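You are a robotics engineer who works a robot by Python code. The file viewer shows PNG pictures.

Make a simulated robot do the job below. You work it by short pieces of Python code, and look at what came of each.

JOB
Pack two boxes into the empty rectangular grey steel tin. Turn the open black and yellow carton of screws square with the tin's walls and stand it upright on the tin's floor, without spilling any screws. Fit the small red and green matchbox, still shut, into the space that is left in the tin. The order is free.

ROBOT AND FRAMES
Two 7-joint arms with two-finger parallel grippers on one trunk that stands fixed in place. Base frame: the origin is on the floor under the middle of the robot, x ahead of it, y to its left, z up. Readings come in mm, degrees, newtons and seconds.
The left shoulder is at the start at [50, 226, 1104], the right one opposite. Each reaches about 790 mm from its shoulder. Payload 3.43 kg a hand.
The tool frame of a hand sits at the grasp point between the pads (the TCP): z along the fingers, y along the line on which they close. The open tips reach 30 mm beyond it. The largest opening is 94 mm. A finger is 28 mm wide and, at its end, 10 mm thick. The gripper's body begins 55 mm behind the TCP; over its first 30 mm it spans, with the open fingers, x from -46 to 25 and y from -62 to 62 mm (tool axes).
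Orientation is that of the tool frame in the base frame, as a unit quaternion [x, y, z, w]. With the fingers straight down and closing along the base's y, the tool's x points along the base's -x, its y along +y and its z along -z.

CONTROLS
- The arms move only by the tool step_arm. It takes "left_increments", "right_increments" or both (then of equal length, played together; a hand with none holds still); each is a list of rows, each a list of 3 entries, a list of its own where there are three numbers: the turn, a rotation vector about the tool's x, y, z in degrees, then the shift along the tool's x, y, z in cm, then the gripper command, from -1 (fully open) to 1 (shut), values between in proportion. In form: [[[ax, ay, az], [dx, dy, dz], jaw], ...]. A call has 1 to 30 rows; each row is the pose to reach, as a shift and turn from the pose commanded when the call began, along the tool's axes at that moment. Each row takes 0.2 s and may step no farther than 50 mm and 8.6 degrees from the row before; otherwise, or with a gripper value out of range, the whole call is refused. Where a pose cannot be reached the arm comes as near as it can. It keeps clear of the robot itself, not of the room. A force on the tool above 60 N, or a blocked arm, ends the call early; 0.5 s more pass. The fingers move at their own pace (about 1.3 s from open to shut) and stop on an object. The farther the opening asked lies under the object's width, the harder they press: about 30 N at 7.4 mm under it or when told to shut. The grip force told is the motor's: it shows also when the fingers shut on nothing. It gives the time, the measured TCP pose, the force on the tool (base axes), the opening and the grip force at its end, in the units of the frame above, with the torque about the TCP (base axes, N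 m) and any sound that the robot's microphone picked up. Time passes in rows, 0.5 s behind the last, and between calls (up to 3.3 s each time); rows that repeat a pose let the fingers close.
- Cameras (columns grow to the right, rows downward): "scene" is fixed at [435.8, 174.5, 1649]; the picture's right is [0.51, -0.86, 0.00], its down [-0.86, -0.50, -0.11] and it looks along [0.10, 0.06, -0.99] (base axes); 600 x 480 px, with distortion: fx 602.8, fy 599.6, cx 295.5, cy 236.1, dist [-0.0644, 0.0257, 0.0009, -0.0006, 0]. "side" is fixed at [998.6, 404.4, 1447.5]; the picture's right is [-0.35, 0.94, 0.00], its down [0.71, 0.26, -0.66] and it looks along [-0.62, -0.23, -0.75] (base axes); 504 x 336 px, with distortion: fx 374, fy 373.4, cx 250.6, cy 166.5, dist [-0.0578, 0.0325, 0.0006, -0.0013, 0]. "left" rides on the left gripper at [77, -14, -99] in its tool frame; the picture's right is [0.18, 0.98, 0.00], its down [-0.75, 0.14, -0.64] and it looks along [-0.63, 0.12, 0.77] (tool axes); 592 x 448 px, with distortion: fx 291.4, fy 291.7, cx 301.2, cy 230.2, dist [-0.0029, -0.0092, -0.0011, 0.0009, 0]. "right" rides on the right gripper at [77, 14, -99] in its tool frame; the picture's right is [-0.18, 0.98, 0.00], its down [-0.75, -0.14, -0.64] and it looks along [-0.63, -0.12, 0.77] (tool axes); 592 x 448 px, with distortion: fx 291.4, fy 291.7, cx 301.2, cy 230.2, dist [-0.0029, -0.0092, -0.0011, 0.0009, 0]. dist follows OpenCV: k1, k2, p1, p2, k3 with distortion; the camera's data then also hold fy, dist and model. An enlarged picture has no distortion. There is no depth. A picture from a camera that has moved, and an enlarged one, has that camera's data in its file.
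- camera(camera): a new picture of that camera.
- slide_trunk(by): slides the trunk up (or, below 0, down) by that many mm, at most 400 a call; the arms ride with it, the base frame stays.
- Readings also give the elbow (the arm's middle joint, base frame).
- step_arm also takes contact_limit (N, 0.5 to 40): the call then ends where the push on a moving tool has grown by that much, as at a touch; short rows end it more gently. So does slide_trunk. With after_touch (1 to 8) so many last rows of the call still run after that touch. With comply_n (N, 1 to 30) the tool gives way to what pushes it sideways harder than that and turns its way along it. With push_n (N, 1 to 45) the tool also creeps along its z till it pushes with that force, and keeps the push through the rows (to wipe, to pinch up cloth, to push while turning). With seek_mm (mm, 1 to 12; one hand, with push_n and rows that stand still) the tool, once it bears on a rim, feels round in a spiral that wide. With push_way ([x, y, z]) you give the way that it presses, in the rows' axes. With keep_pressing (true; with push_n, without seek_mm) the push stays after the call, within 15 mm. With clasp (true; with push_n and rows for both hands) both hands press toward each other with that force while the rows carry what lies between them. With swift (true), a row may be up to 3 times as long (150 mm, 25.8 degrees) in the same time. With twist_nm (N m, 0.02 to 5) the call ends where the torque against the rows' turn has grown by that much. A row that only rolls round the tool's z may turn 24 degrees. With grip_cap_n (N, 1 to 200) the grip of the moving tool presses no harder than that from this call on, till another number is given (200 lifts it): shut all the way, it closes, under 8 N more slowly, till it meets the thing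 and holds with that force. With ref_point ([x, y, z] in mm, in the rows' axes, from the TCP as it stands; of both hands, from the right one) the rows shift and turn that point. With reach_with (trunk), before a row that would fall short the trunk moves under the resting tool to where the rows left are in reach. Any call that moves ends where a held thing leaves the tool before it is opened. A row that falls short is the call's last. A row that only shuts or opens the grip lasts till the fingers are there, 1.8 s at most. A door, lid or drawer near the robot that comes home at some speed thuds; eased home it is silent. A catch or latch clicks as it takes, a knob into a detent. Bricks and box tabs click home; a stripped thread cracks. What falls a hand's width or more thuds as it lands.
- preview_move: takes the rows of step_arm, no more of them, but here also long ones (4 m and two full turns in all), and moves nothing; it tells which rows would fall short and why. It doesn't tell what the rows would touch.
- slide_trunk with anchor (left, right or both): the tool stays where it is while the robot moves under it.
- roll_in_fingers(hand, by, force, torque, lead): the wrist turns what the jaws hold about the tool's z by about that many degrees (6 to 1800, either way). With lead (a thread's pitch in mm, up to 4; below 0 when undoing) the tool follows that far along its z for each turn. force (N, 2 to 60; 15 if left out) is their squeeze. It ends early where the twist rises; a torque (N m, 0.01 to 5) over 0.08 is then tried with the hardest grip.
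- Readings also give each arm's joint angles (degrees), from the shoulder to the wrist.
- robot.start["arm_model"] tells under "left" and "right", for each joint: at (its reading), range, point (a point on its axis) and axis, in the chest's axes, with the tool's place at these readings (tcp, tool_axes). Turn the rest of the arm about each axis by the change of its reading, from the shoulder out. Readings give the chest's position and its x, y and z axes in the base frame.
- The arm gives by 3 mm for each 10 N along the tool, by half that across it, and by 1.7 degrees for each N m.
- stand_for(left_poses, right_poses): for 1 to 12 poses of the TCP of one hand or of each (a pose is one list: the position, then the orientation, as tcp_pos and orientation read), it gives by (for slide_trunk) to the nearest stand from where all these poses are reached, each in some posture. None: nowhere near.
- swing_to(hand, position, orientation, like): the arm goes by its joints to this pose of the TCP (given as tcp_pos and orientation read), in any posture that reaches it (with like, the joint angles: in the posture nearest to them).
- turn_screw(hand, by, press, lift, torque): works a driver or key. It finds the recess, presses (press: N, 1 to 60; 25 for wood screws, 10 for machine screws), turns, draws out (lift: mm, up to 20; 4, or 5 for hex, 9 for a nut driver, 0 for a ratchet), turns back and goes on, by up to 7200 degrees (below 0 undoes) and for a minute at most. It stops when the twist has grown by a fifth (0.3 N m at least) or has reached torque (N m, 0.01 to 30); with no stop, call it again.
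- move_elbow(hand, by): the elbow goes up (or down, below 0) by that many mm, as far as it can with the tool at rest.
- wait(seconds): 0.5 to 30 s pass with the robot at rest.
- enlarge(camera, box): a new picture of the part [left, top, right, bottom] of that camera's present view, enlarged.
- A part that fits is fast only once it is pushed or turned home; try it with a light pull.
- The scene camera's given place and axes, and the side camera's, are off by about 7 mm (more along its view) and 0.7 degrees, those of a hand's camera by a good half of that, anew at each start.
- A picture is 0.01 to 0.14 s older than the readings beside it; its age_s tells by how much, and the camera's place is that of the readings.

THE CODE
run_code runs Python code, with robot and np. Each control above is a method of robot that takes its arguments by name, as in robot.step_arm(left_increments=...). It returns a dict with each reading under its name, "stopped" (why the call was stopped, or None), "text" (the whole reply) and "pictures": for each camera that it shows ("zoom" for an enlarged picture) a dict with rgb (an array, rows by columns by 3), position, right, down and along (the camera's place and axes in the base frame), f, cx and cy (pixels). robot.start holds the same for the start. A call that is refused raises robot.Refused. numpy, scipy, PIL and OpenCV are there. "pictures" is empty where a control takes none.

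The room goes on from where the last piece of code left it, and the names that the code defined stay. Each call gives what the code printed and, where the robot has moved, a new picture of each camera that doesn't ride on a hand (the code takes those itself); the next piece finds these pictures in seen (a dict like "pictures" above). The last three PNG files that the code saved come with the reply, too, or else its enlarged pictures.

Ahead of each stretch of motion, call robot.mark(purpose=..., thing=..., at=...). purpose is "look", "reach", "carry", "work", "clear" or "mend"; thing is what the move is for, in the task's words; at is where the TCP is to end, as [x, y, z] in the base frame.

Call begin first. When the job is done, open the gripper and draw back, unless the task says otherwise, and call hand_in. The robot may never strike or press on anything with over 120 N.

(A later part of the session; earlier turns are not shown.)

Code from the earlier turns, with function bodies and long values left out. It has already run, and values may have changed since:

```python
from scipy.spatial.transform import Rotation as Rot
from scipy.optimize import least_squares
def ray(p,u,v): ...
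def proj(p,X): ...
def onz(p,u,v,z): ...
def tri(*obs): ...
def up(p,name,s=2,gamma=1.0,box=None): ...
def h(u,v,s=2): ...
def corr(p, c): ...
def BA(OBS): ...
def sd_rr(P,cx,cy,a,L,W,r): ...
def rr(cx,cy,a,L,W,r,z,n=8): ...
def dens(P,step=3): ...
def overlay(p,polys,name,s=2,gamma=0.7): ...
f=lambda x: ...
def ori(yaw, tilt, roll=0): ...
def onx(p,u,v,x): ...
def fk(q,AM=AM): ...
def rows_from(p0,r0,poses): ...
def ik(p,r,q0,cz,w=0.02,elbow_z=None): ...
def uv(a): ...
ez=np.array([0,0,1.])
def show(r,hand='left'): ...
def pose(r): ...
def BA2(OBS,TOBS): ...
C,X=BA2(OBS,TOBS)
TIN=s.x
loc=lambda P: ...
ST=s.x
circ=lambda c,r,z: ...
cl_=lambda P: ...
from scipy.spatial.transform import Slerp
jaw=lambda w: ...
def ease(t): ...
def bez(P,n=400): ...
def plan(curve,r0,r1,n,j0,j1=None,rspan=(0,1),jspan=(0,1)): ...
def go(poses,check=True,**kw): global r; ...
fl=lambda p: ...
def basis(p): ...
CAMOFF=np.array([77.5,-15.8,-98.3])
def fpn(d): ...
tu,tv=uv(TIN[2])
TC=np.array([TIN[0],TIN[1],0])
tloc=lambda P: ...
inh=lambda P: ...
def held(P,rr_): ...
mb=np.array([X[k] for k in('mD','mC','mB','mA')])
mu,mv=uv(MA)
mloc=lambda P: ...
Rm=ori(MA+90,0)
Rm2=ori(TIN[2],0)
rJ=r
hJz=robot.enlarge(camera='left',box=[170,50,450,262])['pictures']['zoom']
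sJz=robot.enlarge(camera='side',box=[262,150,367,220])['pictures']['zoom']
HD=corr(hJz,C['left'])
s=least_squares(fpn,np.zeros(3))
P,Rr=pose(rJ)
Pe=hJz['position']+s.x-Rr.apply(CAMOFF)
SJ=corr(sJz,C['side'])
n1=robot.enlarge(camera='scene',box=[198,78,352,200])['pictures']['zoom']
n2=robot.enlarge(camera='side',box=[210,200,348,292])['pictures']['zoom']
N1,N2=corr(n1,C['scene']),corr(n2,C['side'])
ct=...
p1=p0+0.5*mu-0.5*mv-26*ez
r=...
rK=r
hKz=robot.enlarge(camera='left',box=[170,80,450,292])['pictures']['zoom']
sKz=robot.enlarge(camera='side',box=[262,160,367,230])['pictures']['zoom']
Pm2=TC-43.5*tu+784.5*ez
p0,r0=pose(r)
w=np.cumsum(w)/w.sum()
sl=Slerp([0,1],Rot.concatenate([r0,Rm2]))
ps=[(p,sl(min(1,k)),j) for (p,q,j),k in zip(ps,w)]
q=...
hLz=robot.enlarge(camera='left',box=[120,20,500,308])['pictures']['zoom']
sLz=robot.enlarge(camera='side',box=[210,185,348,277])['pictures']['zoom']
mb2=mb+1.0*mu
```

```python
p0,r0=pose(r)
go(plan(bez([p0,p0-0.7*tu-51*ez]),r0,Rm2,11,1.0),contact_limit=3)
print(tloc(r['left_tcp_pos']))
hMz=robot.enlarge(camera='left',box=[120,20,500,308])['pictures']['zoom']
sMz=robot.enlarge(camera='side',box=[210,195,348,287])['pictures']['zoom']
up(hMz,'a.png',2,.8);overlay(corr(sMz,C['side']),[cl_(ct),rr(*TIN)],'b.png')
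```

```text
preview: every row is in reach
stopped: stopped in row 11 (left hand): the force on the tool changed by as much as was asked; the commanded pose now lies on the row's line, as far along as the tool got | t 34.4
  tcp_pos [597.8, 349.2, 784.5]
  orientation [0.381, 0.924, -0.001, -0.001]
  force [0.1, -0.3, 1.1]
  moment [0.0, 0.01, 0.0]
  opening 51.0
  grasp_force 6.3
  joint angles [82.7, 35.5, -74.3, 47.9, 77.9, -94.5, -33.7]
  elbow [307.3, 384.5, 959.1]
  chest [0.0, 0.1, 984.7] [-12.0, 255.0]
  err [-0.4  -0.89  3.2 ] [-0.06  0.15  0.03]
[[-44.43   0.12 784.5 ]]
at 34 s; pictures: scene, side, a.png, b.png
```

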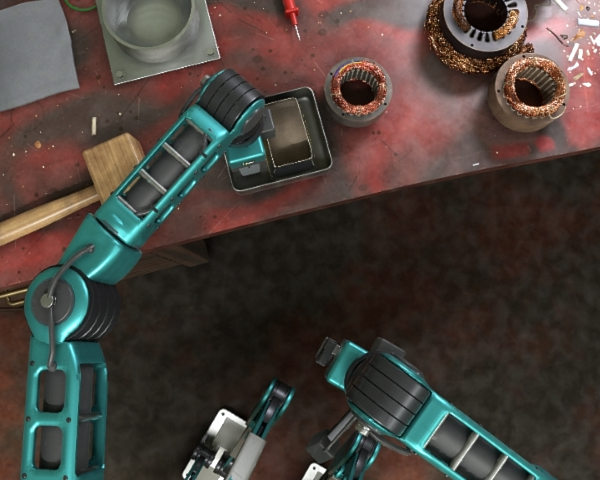

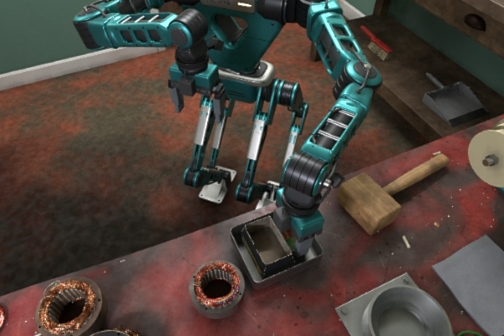

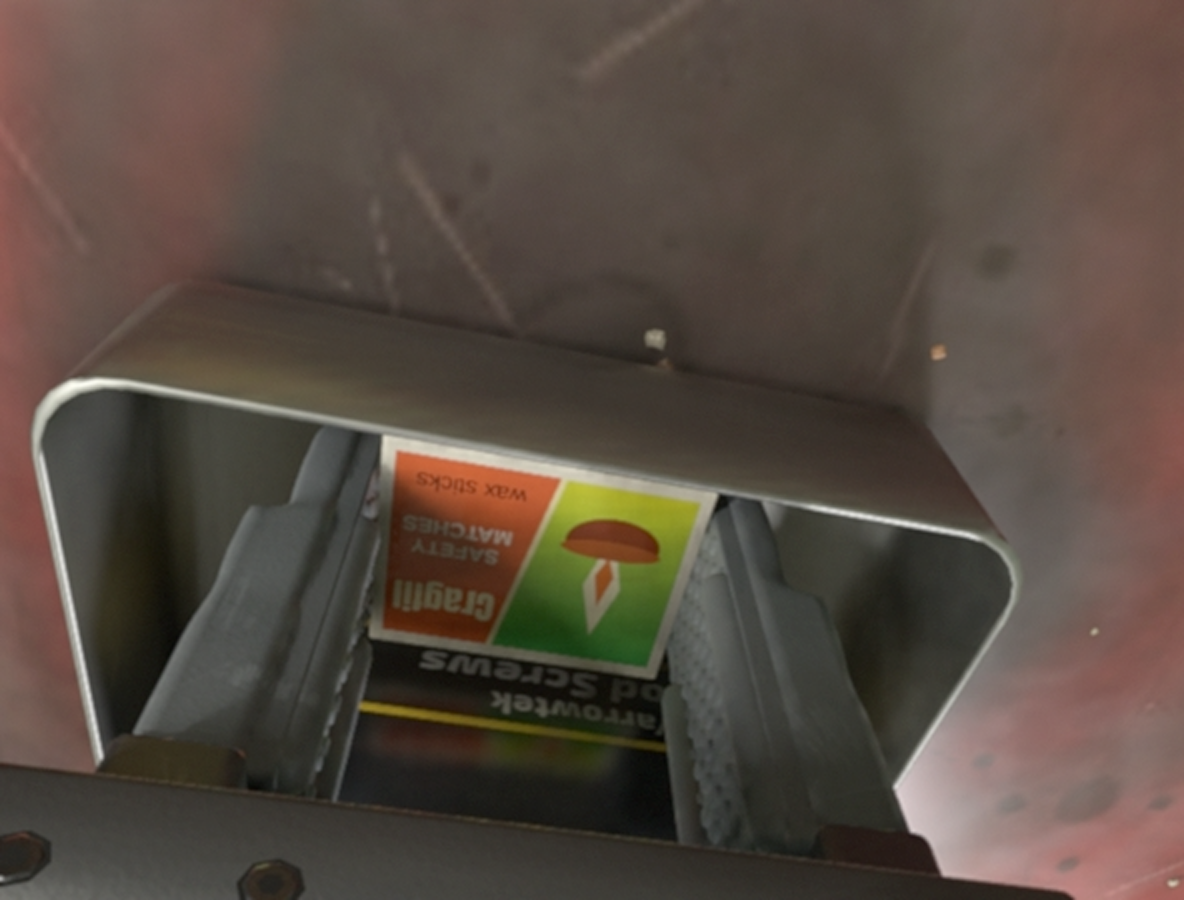

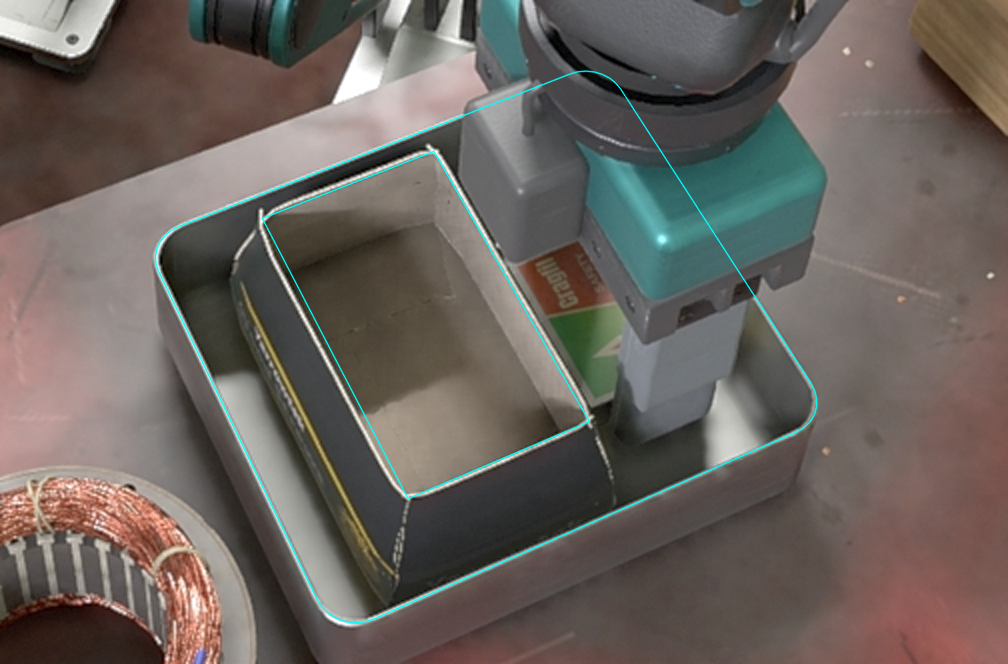

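```python
p0,r0=pose(r)
Pend=np.array([455,335,935.])
robot.mark(purpose='clear',thing='matchbox',at=fl(Pend))
r=robot.step_arm(left_increments=[[[0,0,0],[0,0,0],jaw(63)]]);show(r)
assert r['left_opening']>57
ps=plan(bez([p0,p0+70*ez,p0+110*ez,p0+140*ez,Pend]),r0,r0,12,jaw(63),-1,jspan=(.45,.8))
print(tloc(np.array([p for p,_,_ in ps])))
go(ps)
f1=robot.enlarge(camera='scene',box=[198,78,352,200])['pictures']['zoom']
f2=robot.enlarge(camera='side',box=[210,200,348,292])['pictures']['zoom']
f3=robot.enlarge(camera='scene',box=[290,45,470,190])['pictures']['zoom']
up(f1,'a.png',2,.8);up(f2,'b.png',2,.8);overlay(corr(f3,C['scene']),[circ(ST,ST[2],793.1),rr(*TIN)],'c.png')
```

```text
stopped: None | t 35.1
  tcp_pos [600.0, 347.8, 785.3]
  orientation [0.382, 0.924, 0.0, -0.001]
  force [0.2, 0.2, 0.6]
  moment [-0.02, 0.01, -0.02]
  opening 62.8
  grasp_force 0.0
  joint angles [82.7, 35.3, -74.3, 47.8, 77.8, -94.5, -33.7]
  elbow [307.5, 384.0, 958.5]
  chest [0.0, 0.1, 984.7] [-12.0, 255.0]
[[ -44.43    0.12  789.47]
 [ -44.43    0.12  803.21]
 [ -44.48    0.05  823.97]
 [ -44.98   -0.54  849.98]
 [ -47.95   -4.15  879.06]
 [ -58.77  -17.29  904.77]
 [ -76.24  -38.5   919.38]
 [ -94.37  -60.52  926.93]
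 [-110.7   -80.34  931.1 ]
 [-123.81  -96.26  933.43]
 [-132.51 -106.83  934.62]
 [-135.66 -110.65  935.  ]]
preview: every row is in reach
stopped: None | t 38.0
  tcp_pos [453.5, 337.8, 935.0]
  orientation [0.382, 0.924, 0.001, 0.001]
  force [-0.2, -0.3, -0.8]
  moment [0.0, -0.01, 0.0]
  opening 93.9
  grasp_force 0.1
  joint angles [103.1, 59.8, -81.8, 92.6, 97.9, -109.1, -10.3]
  elbow [216.0, 475.0, 1026.1]
  chest [0.0, 0.1, 984.8] [-12.0, 255.0]
  err [-1.5  2.8  0. ] [ 0.12 -0.3  -0.11]
at 38 s; pictures: scene, side, a.png, b.png, c.png
```

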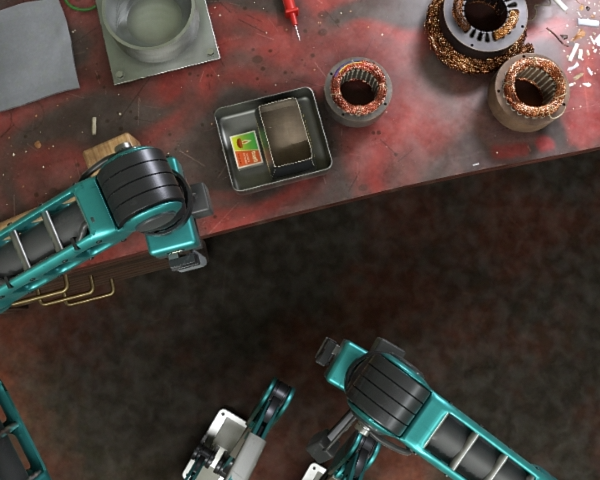

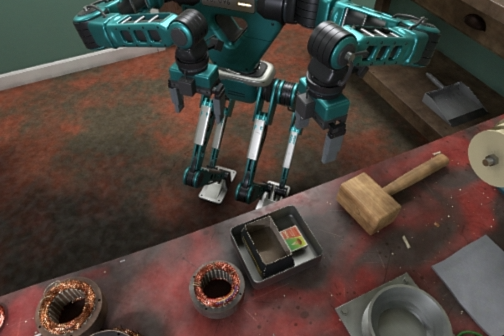

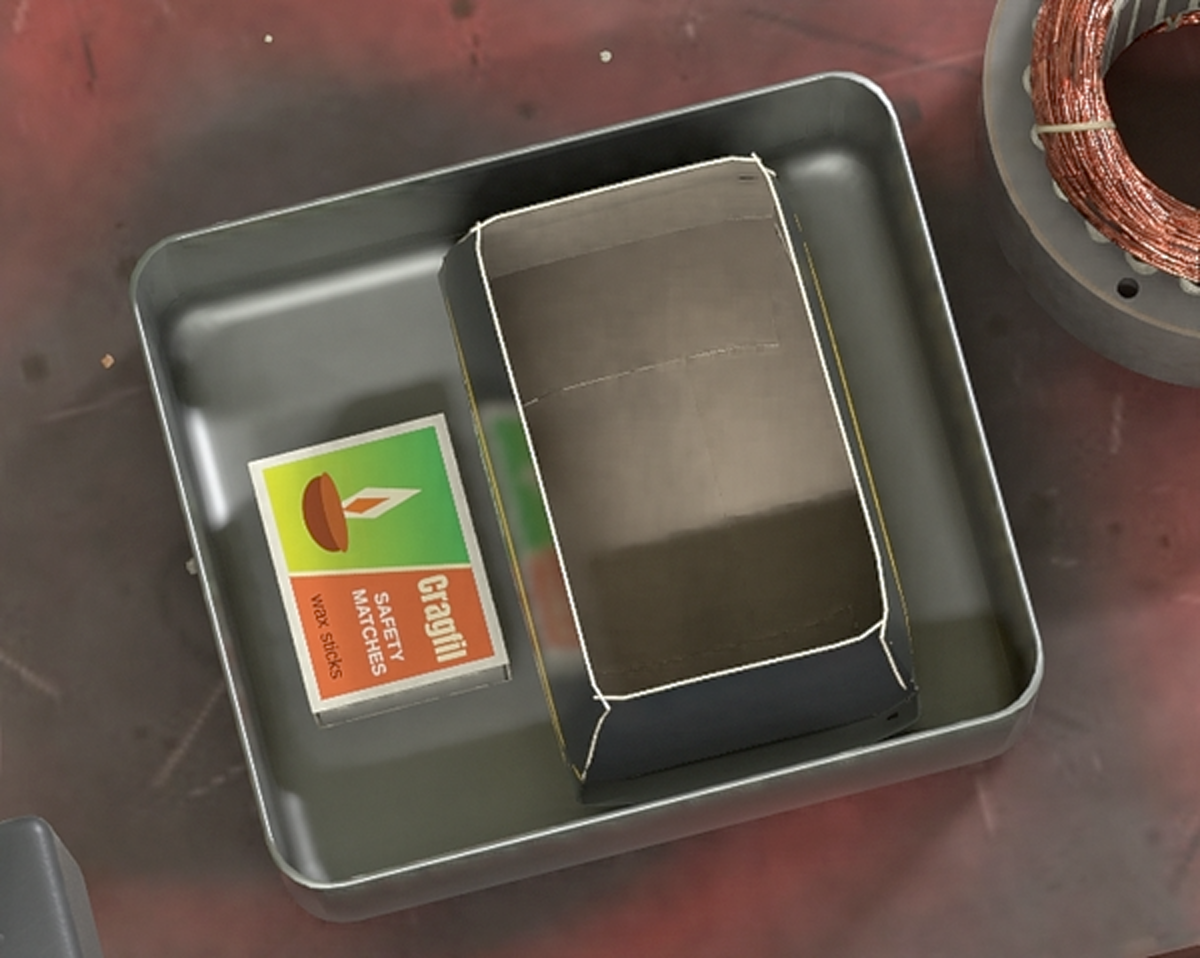

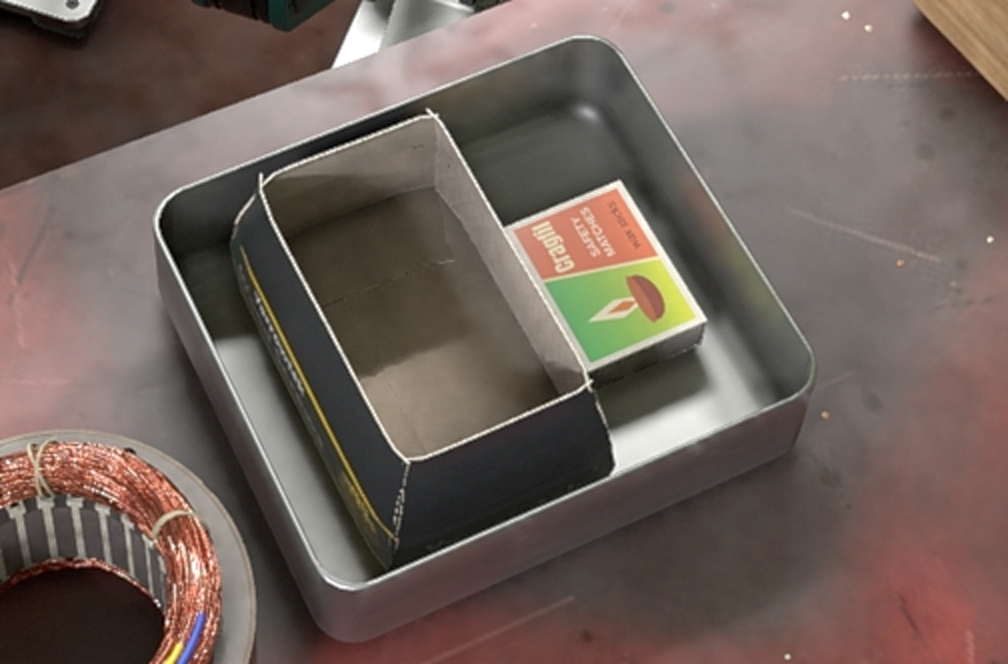

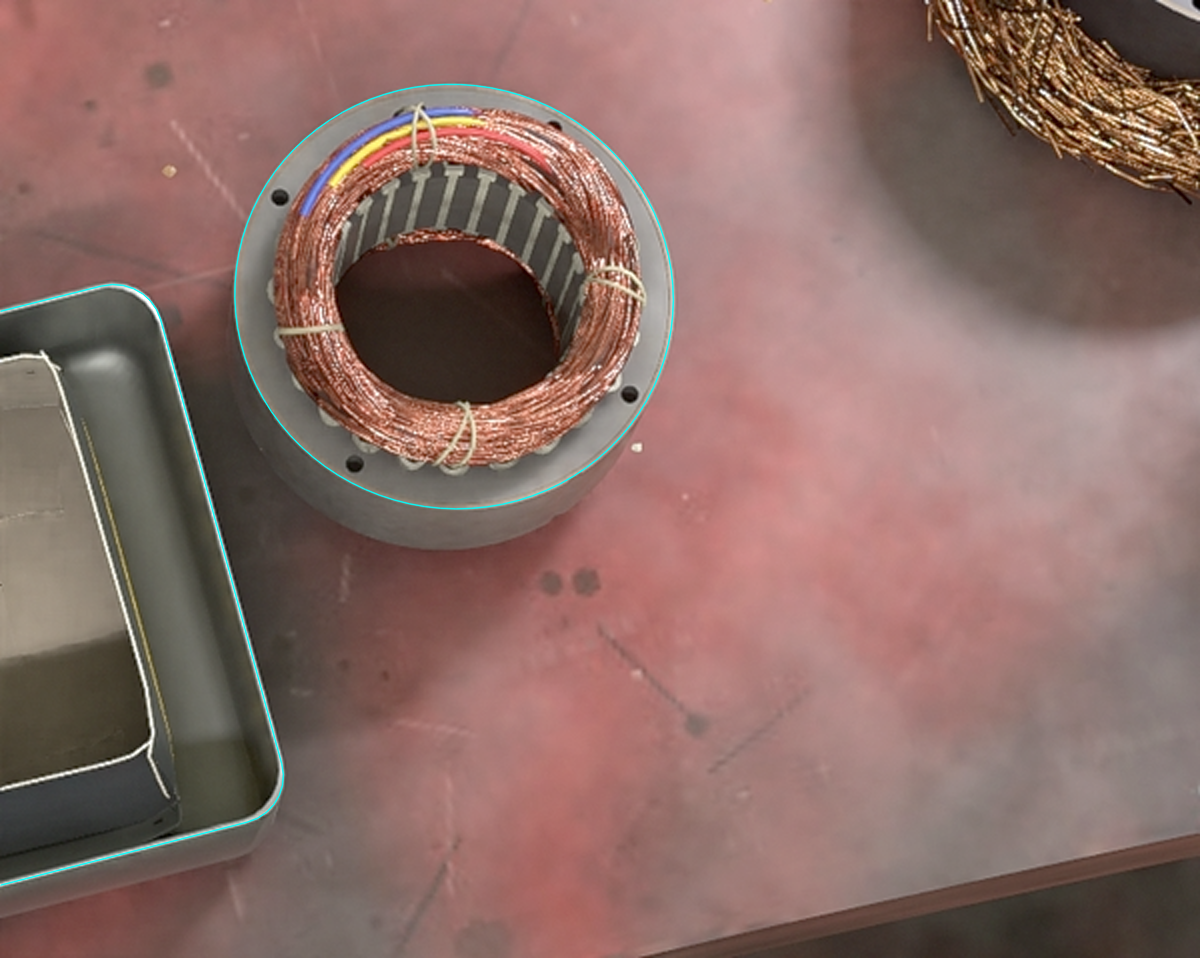

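Request:
hand_in()

```text
Handed in.
```

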